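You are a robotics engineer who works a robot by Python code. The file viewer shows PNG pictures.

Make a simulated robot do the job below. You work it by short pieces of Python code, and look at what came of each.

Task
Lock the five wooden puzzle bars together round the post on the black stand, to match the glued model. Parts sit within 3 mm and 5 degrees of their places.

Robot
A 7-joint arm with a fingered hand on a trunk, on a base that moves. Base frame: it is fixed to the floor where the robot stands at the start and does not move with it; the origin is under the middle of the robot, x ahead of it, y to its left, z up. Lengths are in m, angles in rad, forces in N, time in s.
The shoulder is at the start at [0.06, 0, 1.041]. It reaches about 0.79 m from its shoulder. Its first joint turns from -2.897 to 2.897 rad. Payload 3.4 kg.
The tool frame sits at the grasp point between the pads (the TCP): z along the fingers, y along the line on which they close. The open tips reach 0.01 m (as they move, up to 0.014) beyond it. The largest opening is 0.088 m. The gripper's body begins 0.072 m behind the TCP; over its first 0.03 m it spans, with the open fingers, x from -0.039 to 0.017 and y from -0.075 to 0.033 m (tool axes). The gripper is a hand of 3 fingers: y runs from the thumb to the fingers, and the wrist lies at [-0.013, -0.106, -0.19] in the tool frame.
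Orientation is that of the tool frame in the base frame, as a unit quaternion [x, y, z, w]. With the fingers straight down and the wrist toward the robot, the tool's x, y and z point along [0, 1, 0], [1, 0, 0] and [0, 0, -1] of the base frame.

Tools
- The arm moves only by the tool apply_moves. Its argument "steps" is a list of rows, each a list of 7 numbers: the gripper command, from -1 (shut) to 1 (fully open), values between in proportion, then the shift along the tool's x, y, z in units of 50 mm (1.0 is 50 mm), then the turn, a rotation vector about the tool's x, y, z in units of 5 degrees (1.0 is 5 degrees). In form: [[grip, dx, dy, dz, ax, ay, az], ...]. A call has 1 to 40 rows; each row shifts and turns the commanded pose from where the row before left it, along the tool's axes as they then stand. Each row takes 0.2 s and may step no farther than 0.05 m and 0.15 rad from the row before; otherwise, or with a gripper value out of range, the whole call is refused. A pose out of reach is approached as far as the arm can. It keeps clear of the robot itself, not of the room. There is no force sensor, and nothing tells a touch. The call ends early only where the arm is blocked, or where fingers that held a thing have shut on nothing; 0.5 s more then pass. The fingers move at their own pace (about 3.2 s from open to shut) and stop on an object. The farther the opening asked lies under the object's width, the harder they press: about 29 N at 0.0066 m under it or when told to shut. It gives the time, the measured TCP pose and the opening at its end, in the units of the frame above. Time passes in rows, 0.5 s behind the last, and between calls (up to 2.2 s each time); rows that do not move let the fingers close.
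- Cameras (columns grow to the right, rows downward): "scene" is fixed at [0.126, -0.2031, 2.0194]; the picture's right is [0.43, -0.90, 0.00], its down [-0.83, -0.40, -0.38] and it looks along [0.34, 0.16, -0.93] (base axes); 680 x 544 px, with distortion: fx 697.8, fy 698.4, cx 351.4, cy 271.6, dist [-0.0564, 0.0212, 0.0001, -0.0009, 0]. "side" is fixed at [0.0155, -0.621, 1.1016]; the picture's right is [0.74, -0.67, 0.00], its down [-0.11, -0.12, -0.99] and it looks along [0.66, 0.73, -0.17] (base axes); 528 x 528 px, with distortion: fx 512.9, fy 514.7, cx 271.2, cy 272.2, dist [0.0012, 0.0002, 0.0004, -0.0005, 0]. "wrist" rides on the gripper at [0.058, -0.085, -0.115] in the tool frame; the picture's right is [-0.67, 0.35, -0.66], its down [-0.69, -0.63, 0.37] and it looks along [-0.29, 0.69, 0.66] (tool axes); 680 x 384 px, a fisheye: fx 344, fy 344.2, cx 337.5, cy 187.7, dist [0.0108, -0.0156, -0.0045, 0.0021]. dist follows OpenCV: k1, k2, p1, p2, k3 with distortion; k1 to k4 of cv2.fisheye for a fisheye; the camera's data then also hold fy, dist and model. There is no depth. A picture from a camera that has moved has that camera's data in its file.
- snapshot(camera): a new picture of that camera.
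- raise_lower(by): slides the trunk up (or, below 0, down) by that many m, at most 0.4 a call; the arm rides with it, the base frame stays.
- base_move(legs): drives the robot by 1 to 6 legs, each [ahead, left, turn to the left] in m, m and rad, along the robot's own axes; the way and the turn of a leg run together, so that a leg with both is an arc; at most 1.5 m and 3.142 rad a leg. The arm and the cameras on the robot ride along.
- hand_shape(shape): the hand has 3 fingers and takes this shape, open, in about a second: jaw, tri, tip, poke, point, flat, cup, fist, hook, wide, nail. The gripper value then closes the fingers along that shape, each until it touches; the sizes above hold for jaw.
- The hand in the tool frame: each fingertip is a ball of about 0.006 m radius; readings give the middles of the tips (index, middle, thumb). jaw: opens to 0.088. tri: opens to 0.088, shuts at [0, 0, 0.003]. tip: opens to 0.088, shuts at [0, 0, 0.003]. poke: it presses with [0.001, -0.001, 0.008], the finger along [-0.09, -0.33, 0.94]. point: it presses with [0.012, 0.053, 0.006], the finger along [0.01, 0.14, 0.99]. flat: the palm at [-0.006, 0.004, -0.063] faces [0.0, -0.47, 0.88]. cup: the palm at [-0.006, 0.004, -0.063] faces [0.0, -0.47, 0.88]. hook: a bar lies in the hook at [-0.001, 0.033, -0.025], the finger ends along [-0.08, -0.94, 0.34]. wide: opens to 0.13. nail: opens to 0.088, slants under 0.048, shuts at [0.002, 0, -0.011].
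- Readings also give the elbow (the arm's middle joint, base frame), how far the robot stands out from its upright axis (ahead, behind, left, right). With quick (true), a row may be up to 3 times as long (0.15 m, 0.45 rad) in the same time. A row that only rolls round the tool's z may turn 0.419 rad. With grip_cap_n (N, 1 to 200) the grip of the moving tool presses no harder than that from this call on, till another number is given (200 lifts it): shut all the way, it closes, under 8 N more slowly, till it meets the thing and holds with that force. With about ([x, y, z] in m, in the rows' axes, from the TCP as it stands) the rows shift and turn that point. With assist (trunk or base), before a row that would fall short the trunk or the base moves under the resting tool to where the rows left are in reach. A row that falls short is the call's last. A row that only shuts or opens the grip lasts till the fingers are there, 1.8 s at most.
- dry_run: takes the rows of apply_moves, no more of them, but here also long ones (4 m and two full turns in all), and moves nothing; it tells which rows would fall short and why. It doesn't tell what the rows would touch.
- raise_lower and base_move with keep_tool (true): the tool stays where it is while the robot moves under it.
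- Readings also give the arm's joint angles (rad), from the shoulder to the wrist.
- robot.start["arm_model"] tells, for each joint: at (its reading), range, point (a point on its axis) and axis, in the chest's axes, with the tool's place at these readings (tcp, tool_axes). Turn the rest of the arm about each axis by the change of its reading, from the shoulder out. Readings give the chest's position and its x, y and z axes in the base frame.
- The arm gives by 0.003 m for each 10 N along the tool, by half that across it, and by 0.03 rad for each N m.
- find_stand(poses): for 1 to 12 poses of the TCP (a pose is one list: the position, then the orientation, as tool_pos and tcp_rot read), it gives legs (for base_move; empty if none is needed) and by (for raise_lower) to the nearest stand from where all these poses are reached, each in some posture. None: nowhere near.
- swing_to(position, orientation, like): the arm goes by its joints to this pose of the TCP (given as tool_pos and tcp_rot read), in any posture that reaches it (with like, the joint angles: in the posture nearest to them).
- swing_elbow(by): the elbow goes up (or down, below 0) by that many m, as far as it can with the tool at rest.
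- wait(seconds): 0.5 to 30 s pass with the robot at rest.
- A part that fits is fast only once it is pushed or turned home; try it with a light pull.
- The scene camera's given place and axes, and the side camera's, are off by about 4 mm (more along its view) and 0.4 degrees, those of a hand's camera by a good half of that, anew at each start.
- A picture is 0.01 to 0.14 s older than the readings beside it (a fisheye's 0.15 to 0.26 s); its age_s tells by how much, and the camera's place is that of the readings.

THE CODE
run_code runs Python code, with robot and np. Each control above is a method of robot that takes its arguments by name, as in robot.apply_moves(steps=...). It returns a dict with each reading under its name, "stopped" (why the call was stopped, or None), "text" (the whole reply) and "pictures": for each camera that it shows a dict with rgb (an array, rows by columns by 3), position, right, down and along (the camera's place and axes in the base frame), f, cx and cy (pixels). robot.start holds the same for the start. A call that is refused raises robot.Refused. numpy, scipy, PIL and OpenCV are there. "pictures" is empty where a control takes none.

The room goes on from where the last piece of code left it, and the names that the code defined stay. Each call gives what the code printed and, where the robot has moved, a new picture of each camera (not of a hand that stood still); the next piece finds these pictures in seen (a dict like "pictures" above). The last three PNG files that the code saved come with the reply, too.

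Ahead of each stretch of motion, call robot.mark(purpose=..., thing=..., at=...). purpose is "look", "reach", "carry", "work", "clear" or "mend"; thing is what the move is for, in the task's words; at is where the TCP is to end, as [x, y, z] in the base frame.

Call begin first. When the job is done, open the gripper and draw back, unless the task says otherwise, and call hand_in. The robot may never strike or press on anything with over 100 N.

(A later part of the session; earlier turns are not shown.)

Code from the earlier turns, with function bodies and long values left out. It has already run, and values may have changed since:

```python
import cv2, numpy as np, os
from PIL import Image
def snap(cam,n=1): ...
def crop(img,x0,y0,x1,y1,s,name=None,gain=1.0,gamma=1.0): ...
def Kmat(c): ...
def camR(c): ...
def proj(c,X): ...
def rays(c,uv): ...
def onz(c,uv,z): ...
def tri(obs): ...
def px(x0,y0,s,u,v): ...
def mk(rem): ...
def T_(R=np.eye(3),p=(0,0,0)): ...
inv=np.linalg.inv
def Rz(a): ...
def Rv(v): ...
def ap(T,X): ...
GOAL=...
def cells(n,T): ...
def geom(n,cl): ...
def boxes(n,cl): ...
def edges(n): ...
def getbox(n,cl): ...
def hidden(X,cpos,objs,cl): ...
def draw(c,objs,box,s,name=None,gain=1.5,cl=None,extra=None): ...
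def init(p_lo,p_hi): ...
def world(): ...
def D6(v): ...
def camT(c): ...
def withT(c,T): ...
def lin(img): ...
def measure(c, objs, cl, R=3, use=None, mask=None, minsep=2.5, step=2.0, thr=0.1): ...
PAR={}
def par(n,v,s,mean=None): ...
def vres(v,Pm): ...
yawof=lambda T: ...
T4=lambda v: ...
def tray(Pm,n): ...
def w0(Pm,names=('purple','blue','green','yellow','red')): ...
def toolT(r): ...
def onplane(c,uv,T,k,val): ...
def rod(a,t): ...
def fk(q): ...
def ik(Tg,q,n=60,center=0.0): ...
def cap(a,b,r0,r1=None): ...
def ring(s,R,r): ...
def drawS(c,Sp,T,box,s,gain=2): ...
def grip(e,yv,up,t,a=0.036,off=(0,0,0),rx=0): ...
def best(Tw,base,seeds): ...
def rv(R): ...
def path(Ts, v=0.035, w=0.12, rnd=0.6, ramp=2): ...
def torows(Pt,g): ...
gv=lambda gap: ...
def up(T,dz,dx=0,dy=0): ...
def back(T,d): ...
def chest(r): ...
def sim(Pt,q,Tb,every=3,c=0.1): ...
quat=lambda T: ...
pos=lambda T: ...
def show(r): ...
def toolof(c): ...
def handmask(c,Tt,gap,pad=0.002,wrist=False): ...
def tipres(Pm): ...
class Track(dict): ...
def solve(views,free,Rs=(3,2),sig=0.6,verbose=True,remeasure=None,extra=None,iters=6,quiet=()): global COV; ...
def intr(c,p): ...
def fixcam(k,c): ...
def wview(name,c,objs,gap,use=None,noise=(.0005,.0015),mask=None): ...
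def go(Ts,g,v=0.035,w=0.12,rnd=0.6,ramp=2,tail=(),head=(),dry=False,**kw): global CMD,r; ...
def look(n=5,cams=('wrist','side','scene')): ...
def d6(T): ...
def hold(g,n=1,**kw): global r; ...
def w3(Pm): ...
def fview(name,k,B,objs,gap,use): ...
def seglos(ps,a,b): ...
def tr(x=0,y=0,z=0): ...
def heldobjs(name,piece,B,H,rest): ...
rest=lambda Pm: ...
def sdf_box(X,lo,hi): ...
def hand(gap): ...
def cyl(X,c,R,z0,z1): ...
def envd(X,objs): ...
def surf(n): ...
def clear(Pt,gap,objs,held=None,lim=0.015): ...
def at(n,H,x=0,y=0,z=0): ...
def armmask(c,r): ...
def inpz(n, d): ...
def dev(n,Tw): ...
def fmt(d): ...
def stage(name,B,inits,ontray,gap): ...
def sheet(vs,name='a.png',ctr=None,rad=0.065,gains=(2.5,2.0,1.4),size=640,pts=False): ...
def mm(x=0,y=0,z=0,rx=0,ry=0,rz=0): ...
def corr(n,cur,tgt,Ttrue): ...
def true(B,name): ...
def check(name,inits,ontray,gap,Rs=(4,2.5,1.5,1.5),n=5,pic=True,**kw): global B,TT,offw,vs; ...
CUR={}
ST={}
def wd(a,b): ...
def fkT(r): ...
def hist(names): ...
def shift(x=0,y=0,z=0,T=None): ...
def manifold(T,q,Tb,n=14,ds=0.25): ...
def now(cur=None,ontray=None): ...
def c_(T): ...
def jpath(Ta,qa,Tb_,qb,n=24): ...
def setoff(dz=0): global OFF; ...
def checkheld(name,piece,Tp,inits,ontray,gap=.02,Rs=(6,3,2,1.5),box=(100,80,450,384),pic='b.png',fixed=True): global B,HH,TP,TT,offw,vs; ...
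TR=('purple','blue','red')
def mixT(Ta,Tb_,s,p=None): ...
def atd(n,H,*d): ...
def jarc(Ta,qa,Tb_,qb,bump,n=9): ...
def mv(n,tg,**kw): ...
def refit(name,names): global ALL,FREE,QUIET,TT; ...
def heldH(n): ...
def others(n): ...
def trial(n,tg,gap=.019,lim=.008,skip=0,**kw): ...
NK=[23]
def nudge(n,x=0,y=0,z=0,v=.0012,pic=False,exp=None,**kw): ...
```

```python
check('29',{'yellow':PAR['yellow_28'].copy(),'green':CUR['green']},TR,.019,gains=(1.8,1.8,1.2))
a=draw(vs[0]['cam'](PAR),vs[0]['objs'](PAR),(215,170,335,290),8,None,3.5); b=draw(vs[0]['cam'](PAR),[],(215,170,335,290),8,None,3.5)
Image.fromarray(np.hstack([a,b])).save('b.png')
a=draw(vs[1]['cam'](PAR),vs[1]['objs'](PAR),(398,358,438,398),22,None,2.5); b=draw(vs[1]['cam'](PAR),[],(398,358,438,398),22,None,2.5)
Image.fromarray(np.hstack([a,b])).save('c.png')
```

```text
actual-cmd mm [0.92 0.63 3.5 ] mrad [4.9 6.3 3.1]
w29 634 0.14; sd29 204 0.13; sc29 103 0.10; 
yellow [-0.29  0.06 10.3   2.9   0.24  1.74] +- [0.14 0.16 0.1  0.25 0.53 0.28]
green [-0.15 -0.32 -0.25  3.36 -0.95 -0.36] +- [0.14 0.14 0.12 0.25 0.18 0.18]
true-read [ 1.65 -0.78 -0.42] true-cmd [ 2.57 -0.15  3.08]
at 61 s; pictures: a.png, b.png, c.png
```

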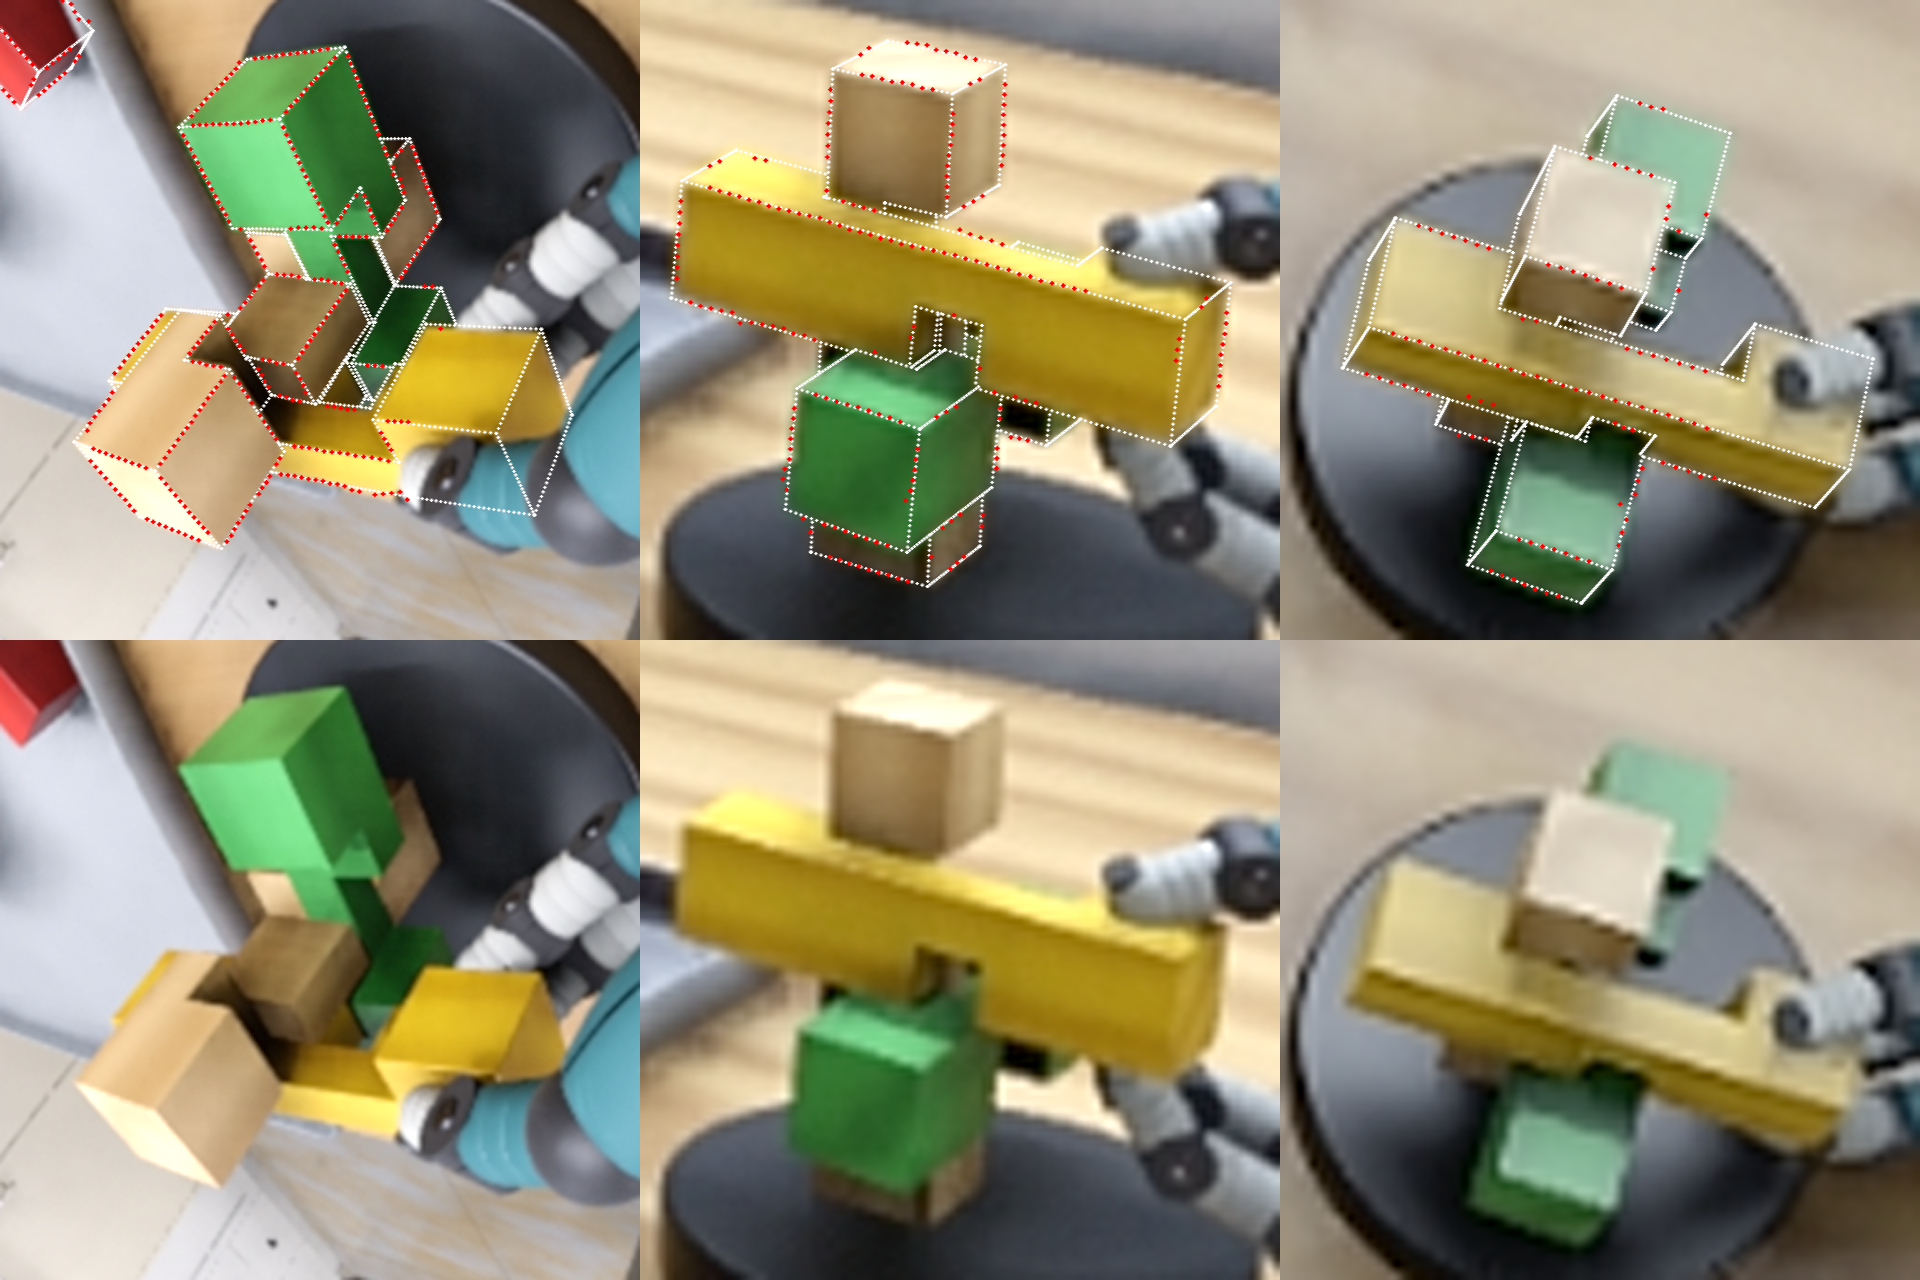

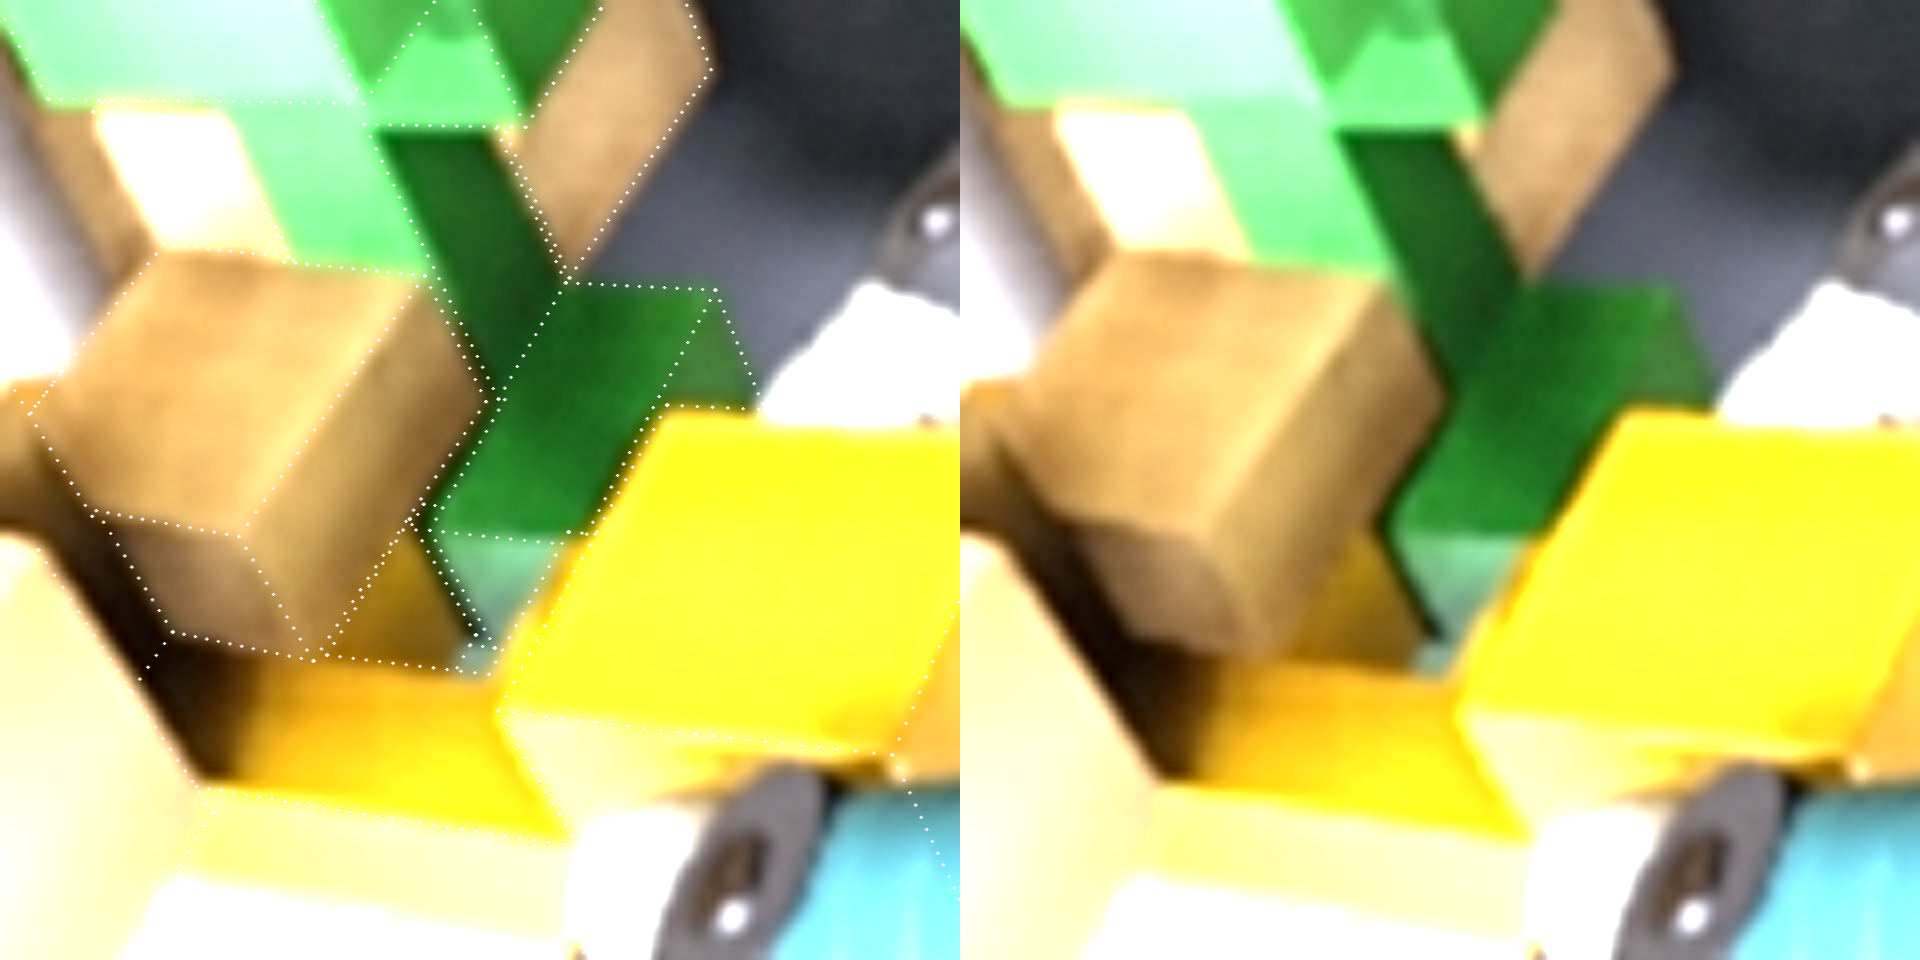

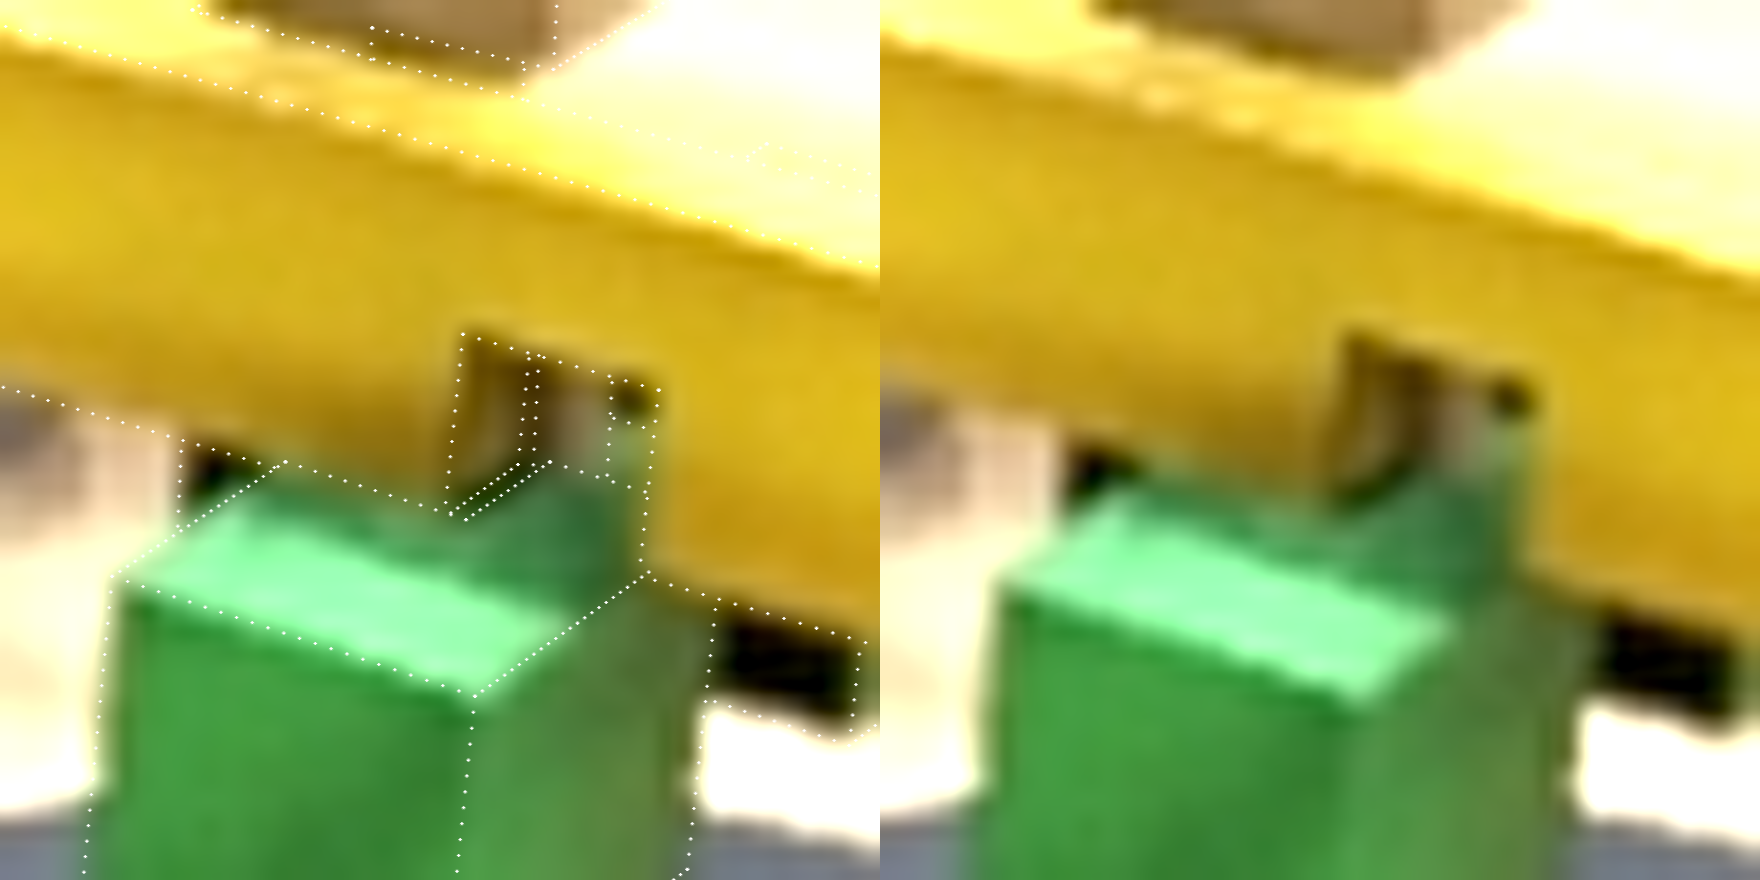

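```python
robot.mark(purpose='mend',thing='yellow puzzle bar',at=pos(atd('yellow',heldH('yellow'))))
B28=ST['28'][0]; Pz=T4(PAR['PZ']); T28=true(B28,'28')
tgt=lambda *d:B28['cmd']@inv(T28)@Pz@inpz('yellow',mm(*d))@inv(Pz@inpz('yellow',PAR['yellow_28']))@T28
go([shift(0,0,6),tgt(-1.8,0.1,13.2,0,0,0)],-1,v=.003,ramp=0,rnd=.2,tail=[-1,-1]); NK[0]=30
check('30',{'yellow':mm(-1.8,.1,13),'green':mm(0,-.6,-.4,4.5)},TR,.019,pic=False,Rs=(6,3,2,1.5))
```

```text
{'stopped': None, 't': 62.3, 'tool_pos': [0.6297, -0.2939, 0.856], 'tcp_rot': [0.675, 0.222, -0.234, -0.664], 'finger_gap': 0.0162, 'fingertips': [[0.0043, 0.0137, 0.0031], [-0.0087, 0.0154, 0.0045], [0.0007, -0.0169, 0.0027]], 'joint angles': [0.136, 1.283, -0.487, 0.892, 0.923, 1.906, 0.456], 'elbow': [0.4681, -0.3484, 1.0881], 'robot x, y, heading': [0.15, -0.3399, 0.136], 'chest position': [0.1509, -0.3383, 1.0419]}
actual-cmd mm [0.73 0.01 0.29] mrad [-0.1  2.9 -1.2]
w30 658 0.15; sd30 219 0.20; sc30 109 0.19; 
yellow [-0.84  1.03 11.9   0.93  2.7  -0.53] +- [0.13 0.15 0.09 0.23 0.49 0.25]
green [ 0.04 -0.69 -0.33  4.48 -0.18 -0.49] +- [0.13 0.13 0.13 0.26 0.19 0.17]
true-read [ 2.63  0.31 -0.83] true-cmd [ 3.36  0.32 -0.54]
at 62 s; pictures: scene, wrist, side
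```

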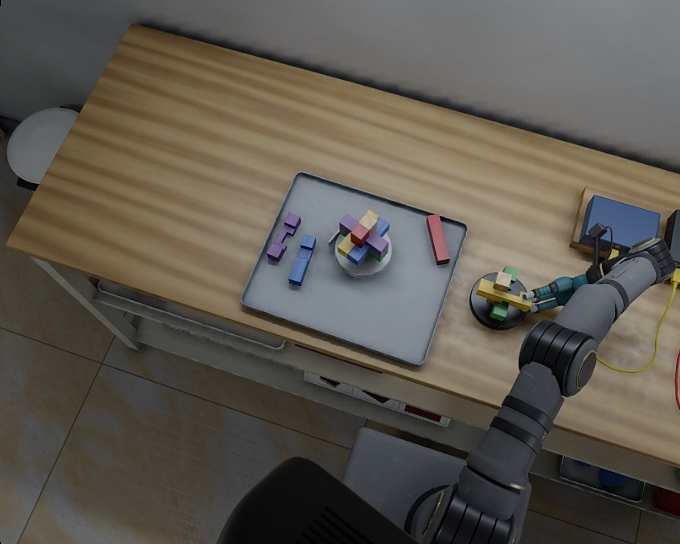

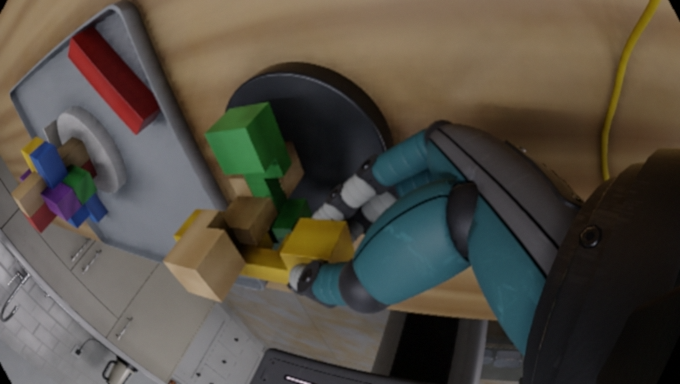

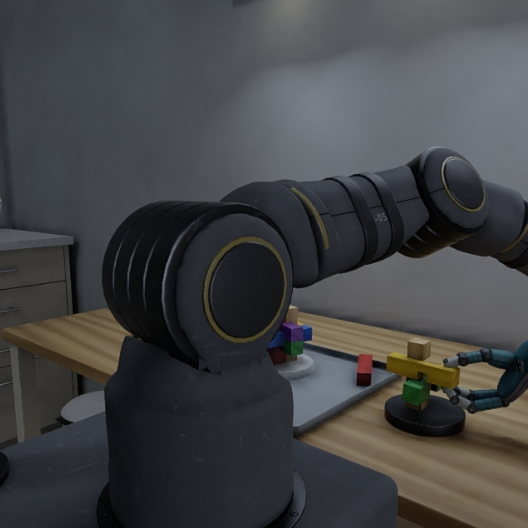

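```python
def adj(n,*d,v=.002,pic=False,exp=None,**kw):
    mv(n,[d],v=v,w=.03,ramp=0); NK[0]+=1
    ini={n:mm(*d)}; ini.update({k:x for k,x in CUR.items() if k!=n}); ini.update(exp or {})
    check(str(NK[0]),ini,TR,.019,pic=pic,**kw)
adj('yellow',-1.9,0.1,12.8,-0.2,0,0)
```

```text
{'stopped': None, 't': 63.2, 'tool_pos': [0.6289, -0.2951, 0.8568], 'tcp_rot': [0.683, 0.241, -0.222, -0.653], 'finger_gap': 0.0162, 'fingertips': [[0.0043, 0.0137, 0.0031], [-0.0087, 0.0154, 0.0045], [0.0007, -0.0169, 0.0027]], 'joint angles': [0.117, 1.237, -0.497, 0.956, 0.911, 1.859, 0.405], 'elbow': [0.4672, -0.3406, 1.0971], 'robot x, y, heading': [0.15, -0.3399, 0.136], 'chest position': [0.1509, -0.3382, 1.042]}
actual-cmd mm [ 1.37  1.02 -0.39] mrad [ 0.8 -1.  -0.5]
w31 662 0.15; sd31 215 0.14; sc31 104 0.11; 
yellow [-2.4  -0.17 13.12 -0.64 -0.27 -0.35] +- [0.12 0.15 0.09 0.21 0.43 0.27]
green [ 0.08 -0.67 -0.4   4.41 -0.13 -0.39] +- [0.13 0.13 0.14 0.28 0.22 0.18]
true-read [ 1.45 -1.02  0.43] true-cmd [2.82 0.   0.04]
at 63 s; pictures: scene, wrist, side
```

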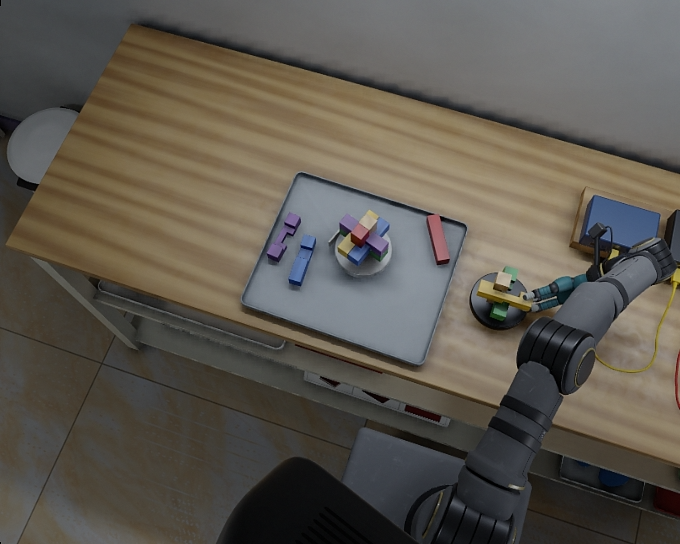

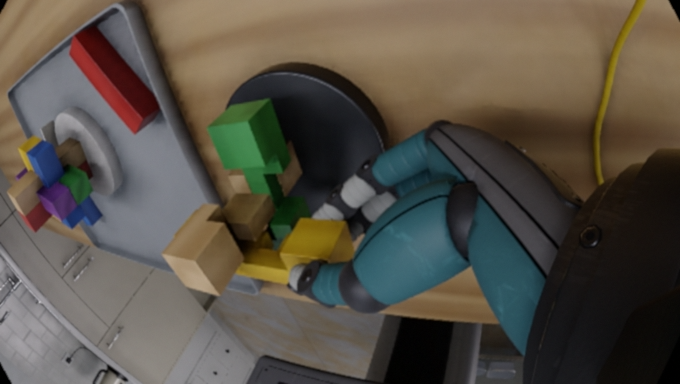

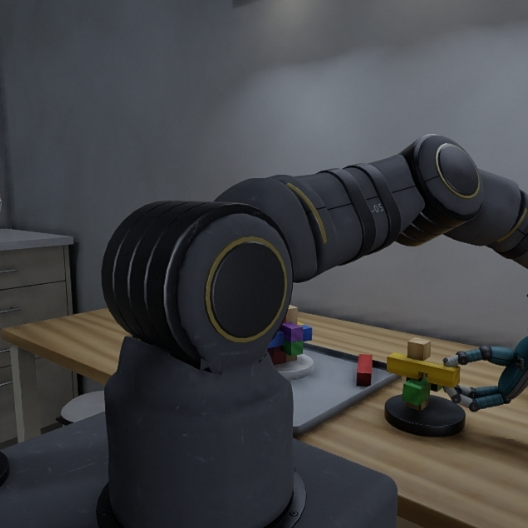

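```python
robot.mark(purpose='work',thing='yellow puzzle bar',at=pos(atd('yellow',heldH('yellow'))))
go([shift(0.3,0,-1.3),shift(0.3,0.5,-2.4)],-1,v=.0008,ramp=0,rnd=0,tail=[-1,-1]); NK[0]+=1
check(str(NK[0]),{'yellow':CUR['yellow']+mm(.3,.4,-2),'green':mm(0,0,-.3,2)},TR,.019,pic=False)
```

```text
{'stopped': None, 't': 64.6, 'tool_pos': [0.6286, -0.2945, 0.8545], 'tcp_rot': [0.683, 0.243, -0.223, -0.652], 'finger_gap': 0.0163, 'fingertips': [[0.0043, 0.0137, 0.0031], [-0.0087, 0.0154, 0.0045], [0.0007, -0.0169, 0.0027]], 'joint angles': [0.119, 1.243, -0.496, 0.949, 0.911, 1.857, 0.407], 'elbow': [0.4674, -0.3418, 1.0969], 'robot x, y, heading': [0.15, -0.3399, 0.136], 'chest position': [0.1509, -0.3383, 1.042]}
actual-cmd mm [1.12 0.1  0.15] mrad [ 0.1 -0.3 -1.2]
w32 666 0.16; sd32 212 0.15; sc32 98 0.10; 
yellow [-2.14 -0.32 11.7  -0.46 -0.33 -0.2 ] +- [0.12 0.15 0.09 0.22 0.45 0.26]
green [ 0.05 -0.41 -0.33  3.32 -0.1  -0.4 ] +- [0.13 0.14 0.15 0.28 0.23 0.19]
true-read [ 1.87 -0.67  0.71] true-cmd [ 2.99 -0.57  0.87]
at 65 s; pictures: scene, wrist, side
```

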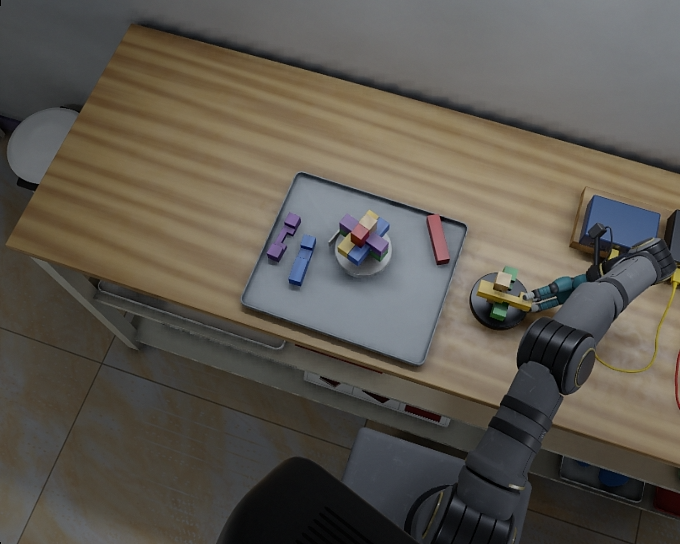

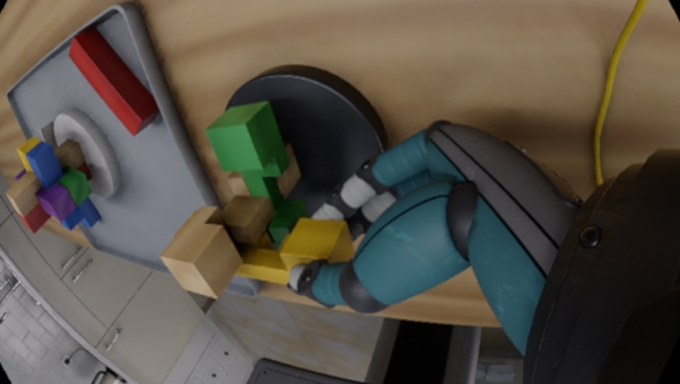

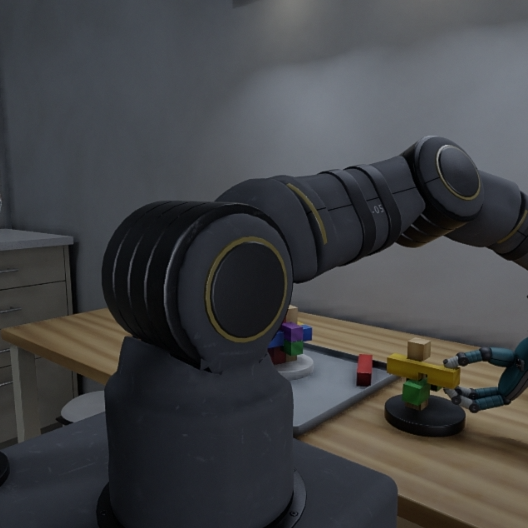

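```python
nudge('yellow',0.2,0.3,-1.1,v=.0006,exp={'green':mm(0,0,-.3,1)})
```

```text
{'stopped': None, 't': 65.5, 'tool_pos': [0.6302, -0.2945, 0.8542], 'tcp_rot': [0.683, 0.242, -0.223, -0.652], 'finger_gap': 0.0163, 'fingertips': [[0.0043, 0.0137, 0.0031], [-0.0087, 0.0154, 0.0045], [-0.0011, -0.0172, 0.0024]], 'joint angles': [0.12, 1.248, -0.494, 0.942, 0.913, 1.857, 0.41], 'elbow': [0.4682, -0.3421, 1.0977], 'robot x, y, heading': [0.15, -0.3399, 0.136], 'chest position': [0.1509, -0.3383, 1.042]}
actual-cmd mm [2.06 1.76 1.4 ] mrad [ 2.6  1.6 -0.9]
w33 664 0.15; sd33 216 0.13; sc33 91 0.10; 
yellow [-2.76 -0.03 11.3  -0.36 -2.01  1.78] +- [0.12 0.15 0.09 0.2  0.43 0.25]
green [-0.01  0.28 -0.41  0.12 -0.5  -0.46] +- [0.13 0.14 0.15 0.28 0.21 0.19]
true-read [ 1.59 -1.83  0.  ] true-cmd [ 3.66 -0.07  1.4 ]
at 66 s; pictures: scene, wrist, side
```

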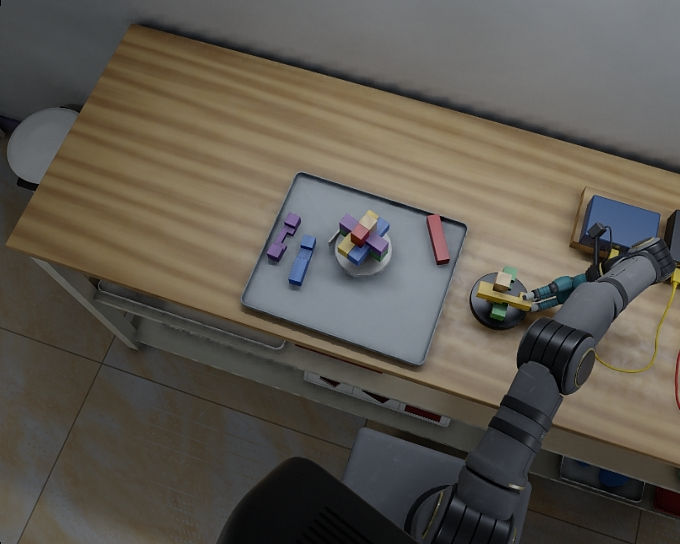

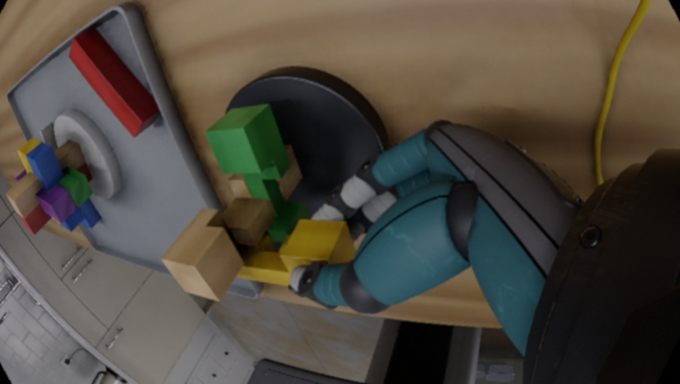

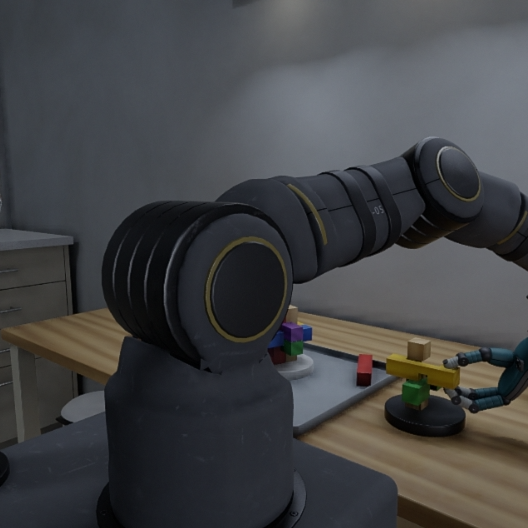

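```python
def edgesY():
    Ty_=inpz('yellow',CUR['yellow'])@inv(GOAL['yellow']); Tg_=inpz('green',CUR['green'])@inv(GOAL['green']); f=lambda T,p:np.round(ap(T,np.array(p)/1000.)*1000,2).tolist()
    L=inv(Tg_)@Ty_
    print('yellow lip in green (front -11.75, top -0.25):',f(L,[[-23.75,-12.25,-11.75],[-12.25,-12.25,-11.75]]))
    print('yellow outer edge in green (face -24.25):',f(L,[[-23.75,.25,-11.75],[-23.75,11.75,-11.75]]),' inner (post -11.75):',f(Ty_,[[-12.25,.25,-11.75],[-12.25,23.75,11.75]]))
nudge('yellow',1.2,0,-0.55,v=.0007); edgesY()
```

```text
{'stopped': None, 't': 66.8, 'tool_pos': [0.6297, -0.294, 0.8532], 'tcp_rot': [0.683, 0.243, -0.223, -0.652], 'finger_gap': 0.0163, 'fingertips': [[0.0043, 0.0137, 0.0031], [-0.0087, 0.0154, 0.0045], [-0.0011, -0.0172, 0.0024]], 'joint angles': [0.122, 1.251, -0.494, 0.937, 0.913, 1.857, 0.412], 'elbow': [0.4674, -0.344, 1.0949], 'robot x, y, heading': [0.15, -0.3399, 0.136], 'chest position': [0.1512, -0.3383, 1.0419]}
actual-cmd mm [ 0.66 -0.27  0.27] mrad [ 3.5  1.4 -2.1]
w34 646 0.17; sd34 210 0.19; sc34 89 0.10; 
yellow [-2.17 -0.31 10.59 -0.46 -2.63  1.4 ] +- [0.12 0.16 0.09 0.25 0.46 0.26]
green [-0.31  0.01  0.38  0.26 -2.53 -0.34] +- [0.14 0.14 0.14 0.27 0.21 0.19]
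true-read [1.91 0.14 0.9 ] true-cmd [ 2.57 -0.13  1.17]
yellow lip in green (front -11.75, top -0.25): [[-24.21, -13.04, -0.82], [-12.71, -12.69, -0.8]]
yellow outer edge in green (face -24.25): [[-24.59, -0.55, -0.97], [-24.94, 10.95, -1.11]]  inner (post -11.75): [[-13.89, -0.16, -1.16], [-15.54, 23.51, 22.11]]
at 67 s; pictures: scene, wrist, side
```

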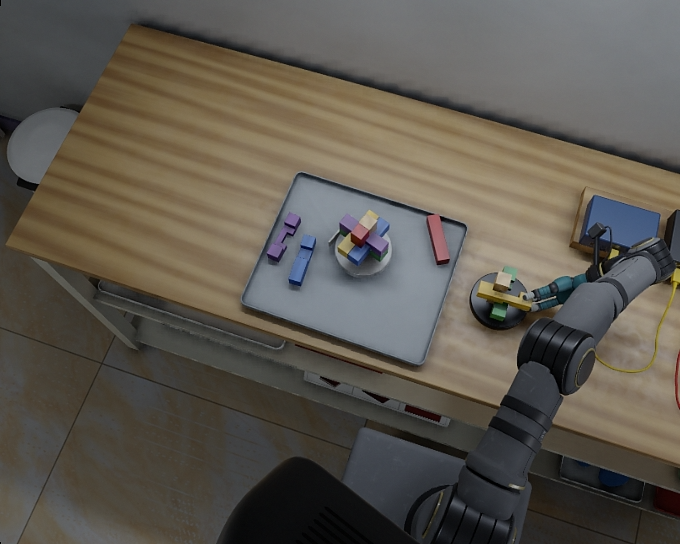

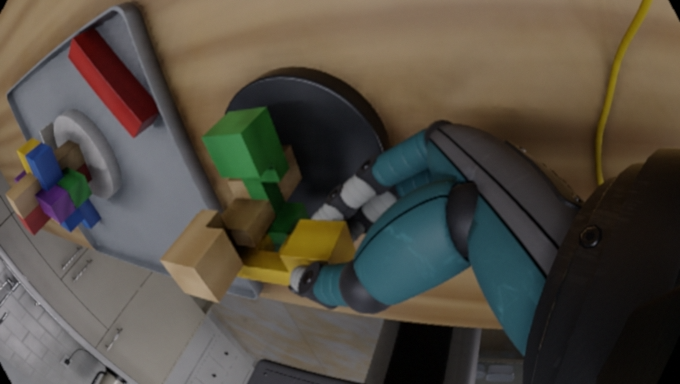

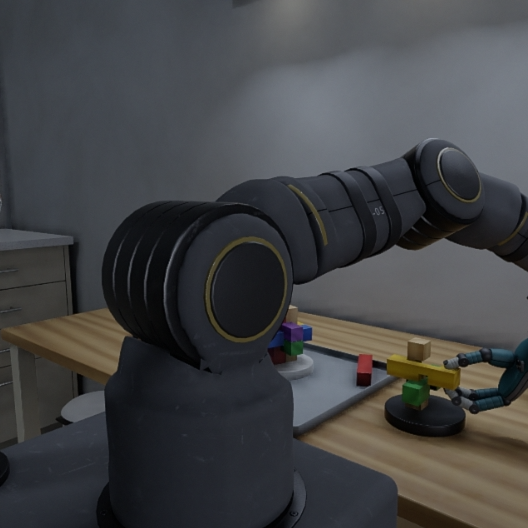

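```python
nudge('yellow',1.6,0.2,-1.25,v=.0008,exp={'green':mm(0,0,-.2,1,-.8)}); edgesY()
```

```text
{'stopped': None, 't': 67.9, 'tool_pos': [0.6326, -0.2951, 0.8529], 'tcp_rot': [0.683, 0.242, -0.222, -0.652], 'finger_gap': 0.0182, 'fingertips': [[0.0043, 0.0137, 0.0031], [-0.0087, 0.0154, 0.0045], [0.0006, -0.0171, 0.0013]], 'joint angles': [0.127, 1.264, -0.49, 0.913, 0.916, 1.862, 0.421], 'elbow': [0.4681, -0.3426, 1.0908], 'robot x, y, heading': [0.15, -0.3399, 0.136], 'chest position': [0.1511, -0.3383, 1.0419]}
actual-cmd mm [ 0.73 -0.16  2.55] mrad [ 1.6  1.7 -1.3]
w35 639 0.15; sd35 213 0.13; sc35 97 0.10; 
yellow [ 0.31 -0.38 10.3   0.22 -0.73  1.83] +- [0.13 0.16 0.1  0.23 0.48 0.27]
green [-0.05 -0.65 -0.36  4.35 -0.02 -0.01] +- [0.14 0.14 0.14 0.28 0.22 0.18]
true-read [ 2.51 -0.35 -1.  ] true-cmd [ 3.24 -0.51  1.56]
yellow lip in green (front -11.75, top -0.25): [[-22.84, -11.45, -0.37], [-11.34, -11.08, -0.25]]
yellow outer edge in green (face -24.25): [[-23.24, 1.01, -1.27], [-23.61, 12.47, -2.1]]  inner (post -11.75): [[-11.8, -0.09, -1.45], [-12.85, 23.31, 22.14]]
at 68 s; pictures: scene, wrist, side
```

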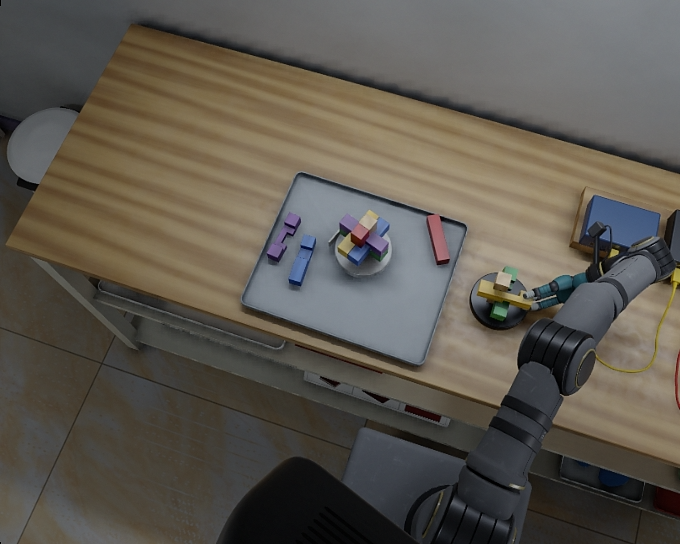

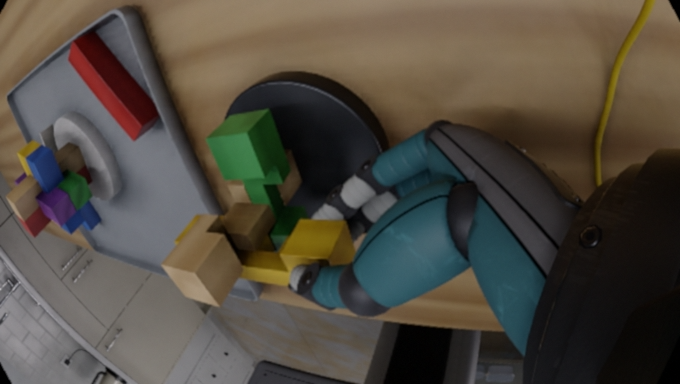

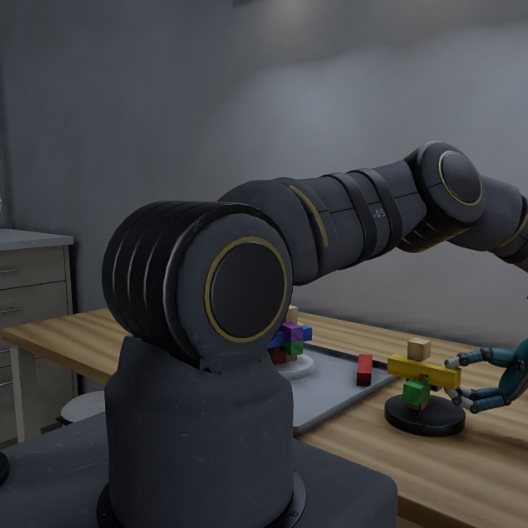

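```python
robot.mark(purpose='mend',thing='yellow puzzle bar',at=pos(atd('yellow',heldH('yellow'))))
adj('yellow',-1.5,-0.1,12.3,0,-0.5,0.2); edgesY()
```

```text
{'stopped': None, 't': 68.8, 'tool_pos': [0.6303, -0.2937, 0.8548], 'tcp_rot': [0.687, 0.23, -0.217, -0.654], 'finger_gap': 0.0182, 'fingertips': [[0.0043, 0.0137, 0.0031], [-0.0087, 0.0154, 0.0045], [0.0006, -0.0171, 0.0013]], 'joint angles': [0.117, 1.234, -0.494, 0.967, 0.918, 1.847, 0.426], 'elbow': [0.4679, -0.3411, 1.0997], 'robot x, y, heading': [0.15, -0.3399, 0.136], 'chest position': [0.1512, -0.3383, 1.0419]}
actual-cmd mm [2.23 1.05 1.08] mrad [0.3 4.6 3.9]
w36 665 0.16; sd36 219 0.14; sc36 97 0.11; 
yellow [-0.58  0.57 12.28  0.43  0.01  0.12] +- [0.13 0.15 0.1  0.23 0.47 0.26]
green [-0.01 -0.69 -0.29  4.5  -0.13 -0.08] +- [0.13 0.13 0.14 0.27 0.21 0.18]
true-read [ 1.84 -0.88  0.32] true-cmd [4.07 0.17 1.4 ]
yellow lip in green (front -11.75, top -0.25): [[-24.25, -9.92, 1.61], [-12.75, -9.89, 1.58]]
yellow outer edge in green (face -24.25): [[-24.29, 2.55, 0.72], [-24.33, 14.02, -0.1]]  inner (post -11.75): [[-12.83, 0.9, 0.53], [-12.88, 24.23, 24.21]]
at 69 s; pictures: scene, wrist, side
```

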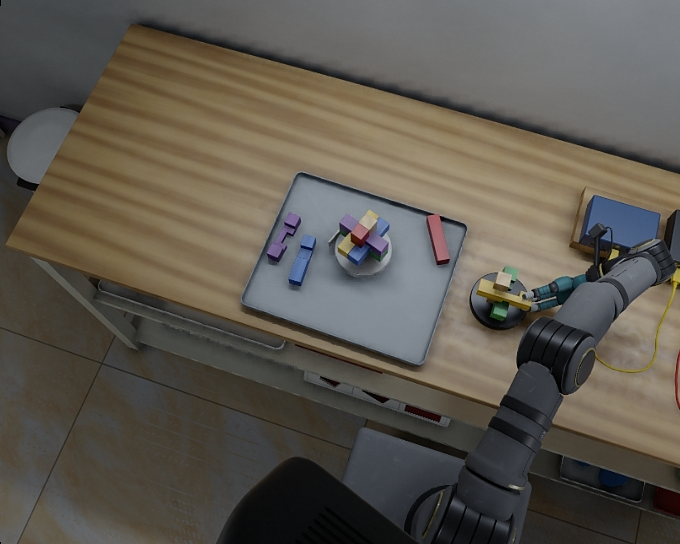

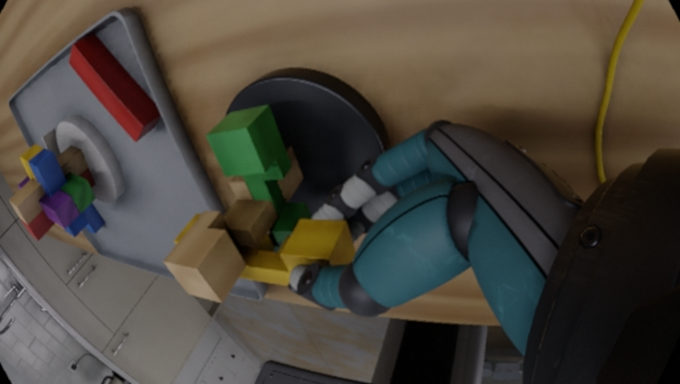

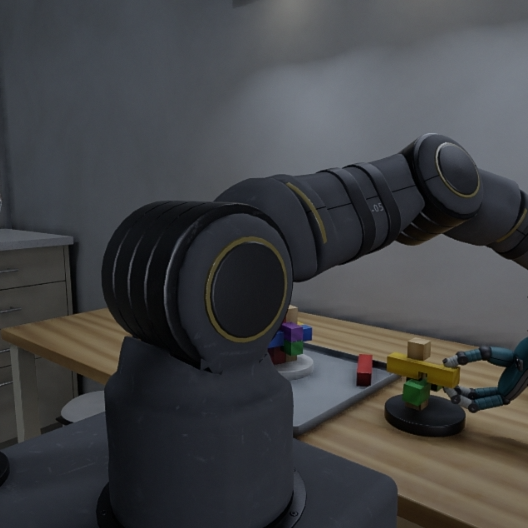

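```python
robot.mark(purpose='work',thing='yellow puzzle bar',at=pos(atd('yellow',heldH('yellow'))))
nudge('yellow',-1.0,-0.8,-1.0,v=.001,exp={'green':mm(0,-.3,-.3,3)}); edgesY()
```

```text
{'stopped': None, 't': 70.1, 'tool_pos': [0.629, -0.2942, 0.8548], 'tcp_rot': [0.687, 0.231, -0.218, -0.653], 'finger_gap': 0.0185, 'fingertips': [[0.0043, 0.0137, 0.0031], [-0.0087, 0.0154, 0.0045], [0.0006, -0.0171, 0.0013]], 'joint angles': [0.119, 1.234, -0.496, 0.974, 0.916, 1.845, 0.419], 'elbow': [0.4659, -0.3421, 1.1028], 'robot x, y, heading': [0.15, -0.3399, 0.136], 'chest position': [0.1511, -0.3381, 1.0419]}
actual-cmd mm [1.26 0.83 0.47] mrad [1.5 4.9 4.4]
w37 662 0.14; sd37 207 0.14; sc37 106 0.11; 
yellow [-1.91 -0.24 11.27  0.17  0.29 -0.86] +- [0.12 0.14 0.09 0.21 0.44 0.26]
green [ 0.   -0.57 -0.36  3.96 -0.25  0.05] +- [0.13 0.14 0.15 0.27 0.21 0.19]
true-read [ 2.17 -0.83  0.95] true-cmd [ 3.43 -0.01  1.42]
yellow lip in green (front -11.75, top -0.25): [[-25.86, -10.83, 0.8], [-14.36, -11.02, 0.71]]
yellow outer edge in green (face -24.25): [[-25.66, 1.64, -0.03], [-25.48, 13.11, -0.79]]  inner (post -11.75): [[-14.22, 0.05, -0.48], [-13.75, 23.48, 23.09]]
at 70 s; pictures: scene, wrist, side
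```

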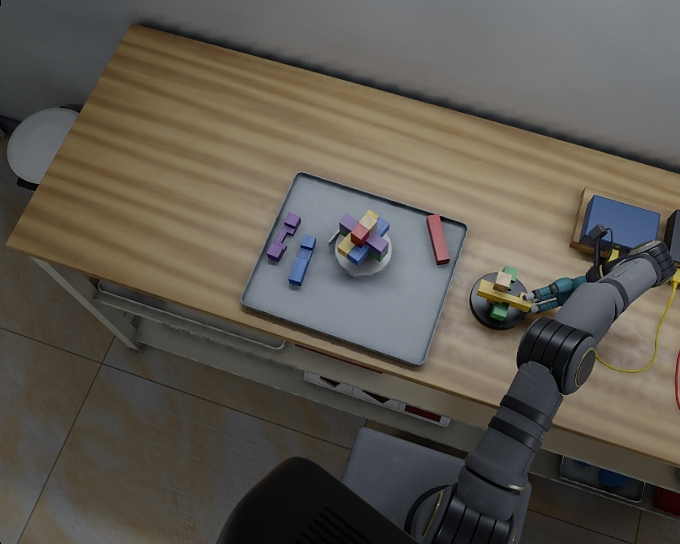

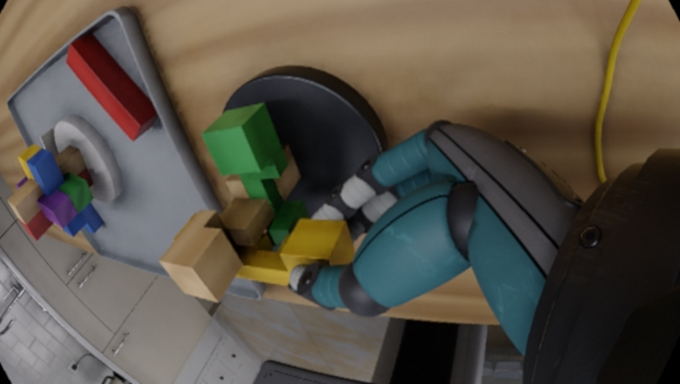

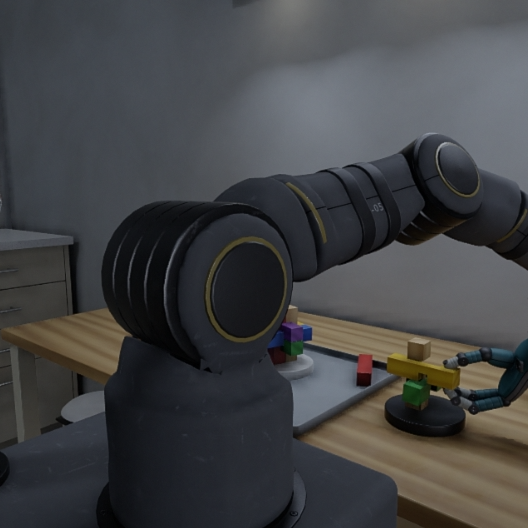

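```python
nudge('yellow',0.1,0.3,-1.8,v=.0006,exp={'green':mm(0,0,0,0.5,-1.5)}); edgesY()
```

```text
{'stopped': None, 't': 71.5, 'tool_pos': [0.6287, -0.2958, 0.8518], 'tcp_rot': [0.687, 0.23, -0.218, -0.654], 'finger_gap': 0.0183, 'fingertips': [[0.0053, 0.0125, 0.0028], [-0.0087, 0.0154, 0.0045], [-0.0004, -0.0177, 0.002]], 'joint angles': [0.12, 1.241, -0.492, 0.967, 0.916, 1.843, 0.421], 'elbow': [0.4696, -0.3432, 1.0969], 'robot x, y, heading': [0.15, -0.3399, 0.136], 'chest position': [0.1511, -0.3382, 1.0419]}
actual-cmd mm [0.91 2.41 1.18] mrad [2.  5.6 3.1]
w38 667 0.15; sd38 213 0.13; sc38 85 0.10; 
yellow [-1.99 -0.32  9.52  0.43 -1.05 -0.09] +- [0.12 0.15 0.09 0.22 0.45 0.26]
green [-0.57 -0.02  0.12  1.38 -2.22  0.15] +- [0.14 0.14 0.13 0.24 0.19 0.18]
true-read [ 2.96 -2.77  0.12] true-cmd [ 3.86 -0.36  1.3 ]
yellow lip in green (front -11.75, top -0.25): [[-24.62, -12.13, -1.4], [-13.12, -12.18, -1.63]]
yellow outer edge in green (face -24.25): [[-24.57, 0.37, -1.61], [-24.52, 11.86, -1.8]]  inner (post -11.75): [[-14.02, 0.02, -2.23], [-14.42, 23.34, 21.44]]
at 72 s; pictures: scene, wrist, side
```

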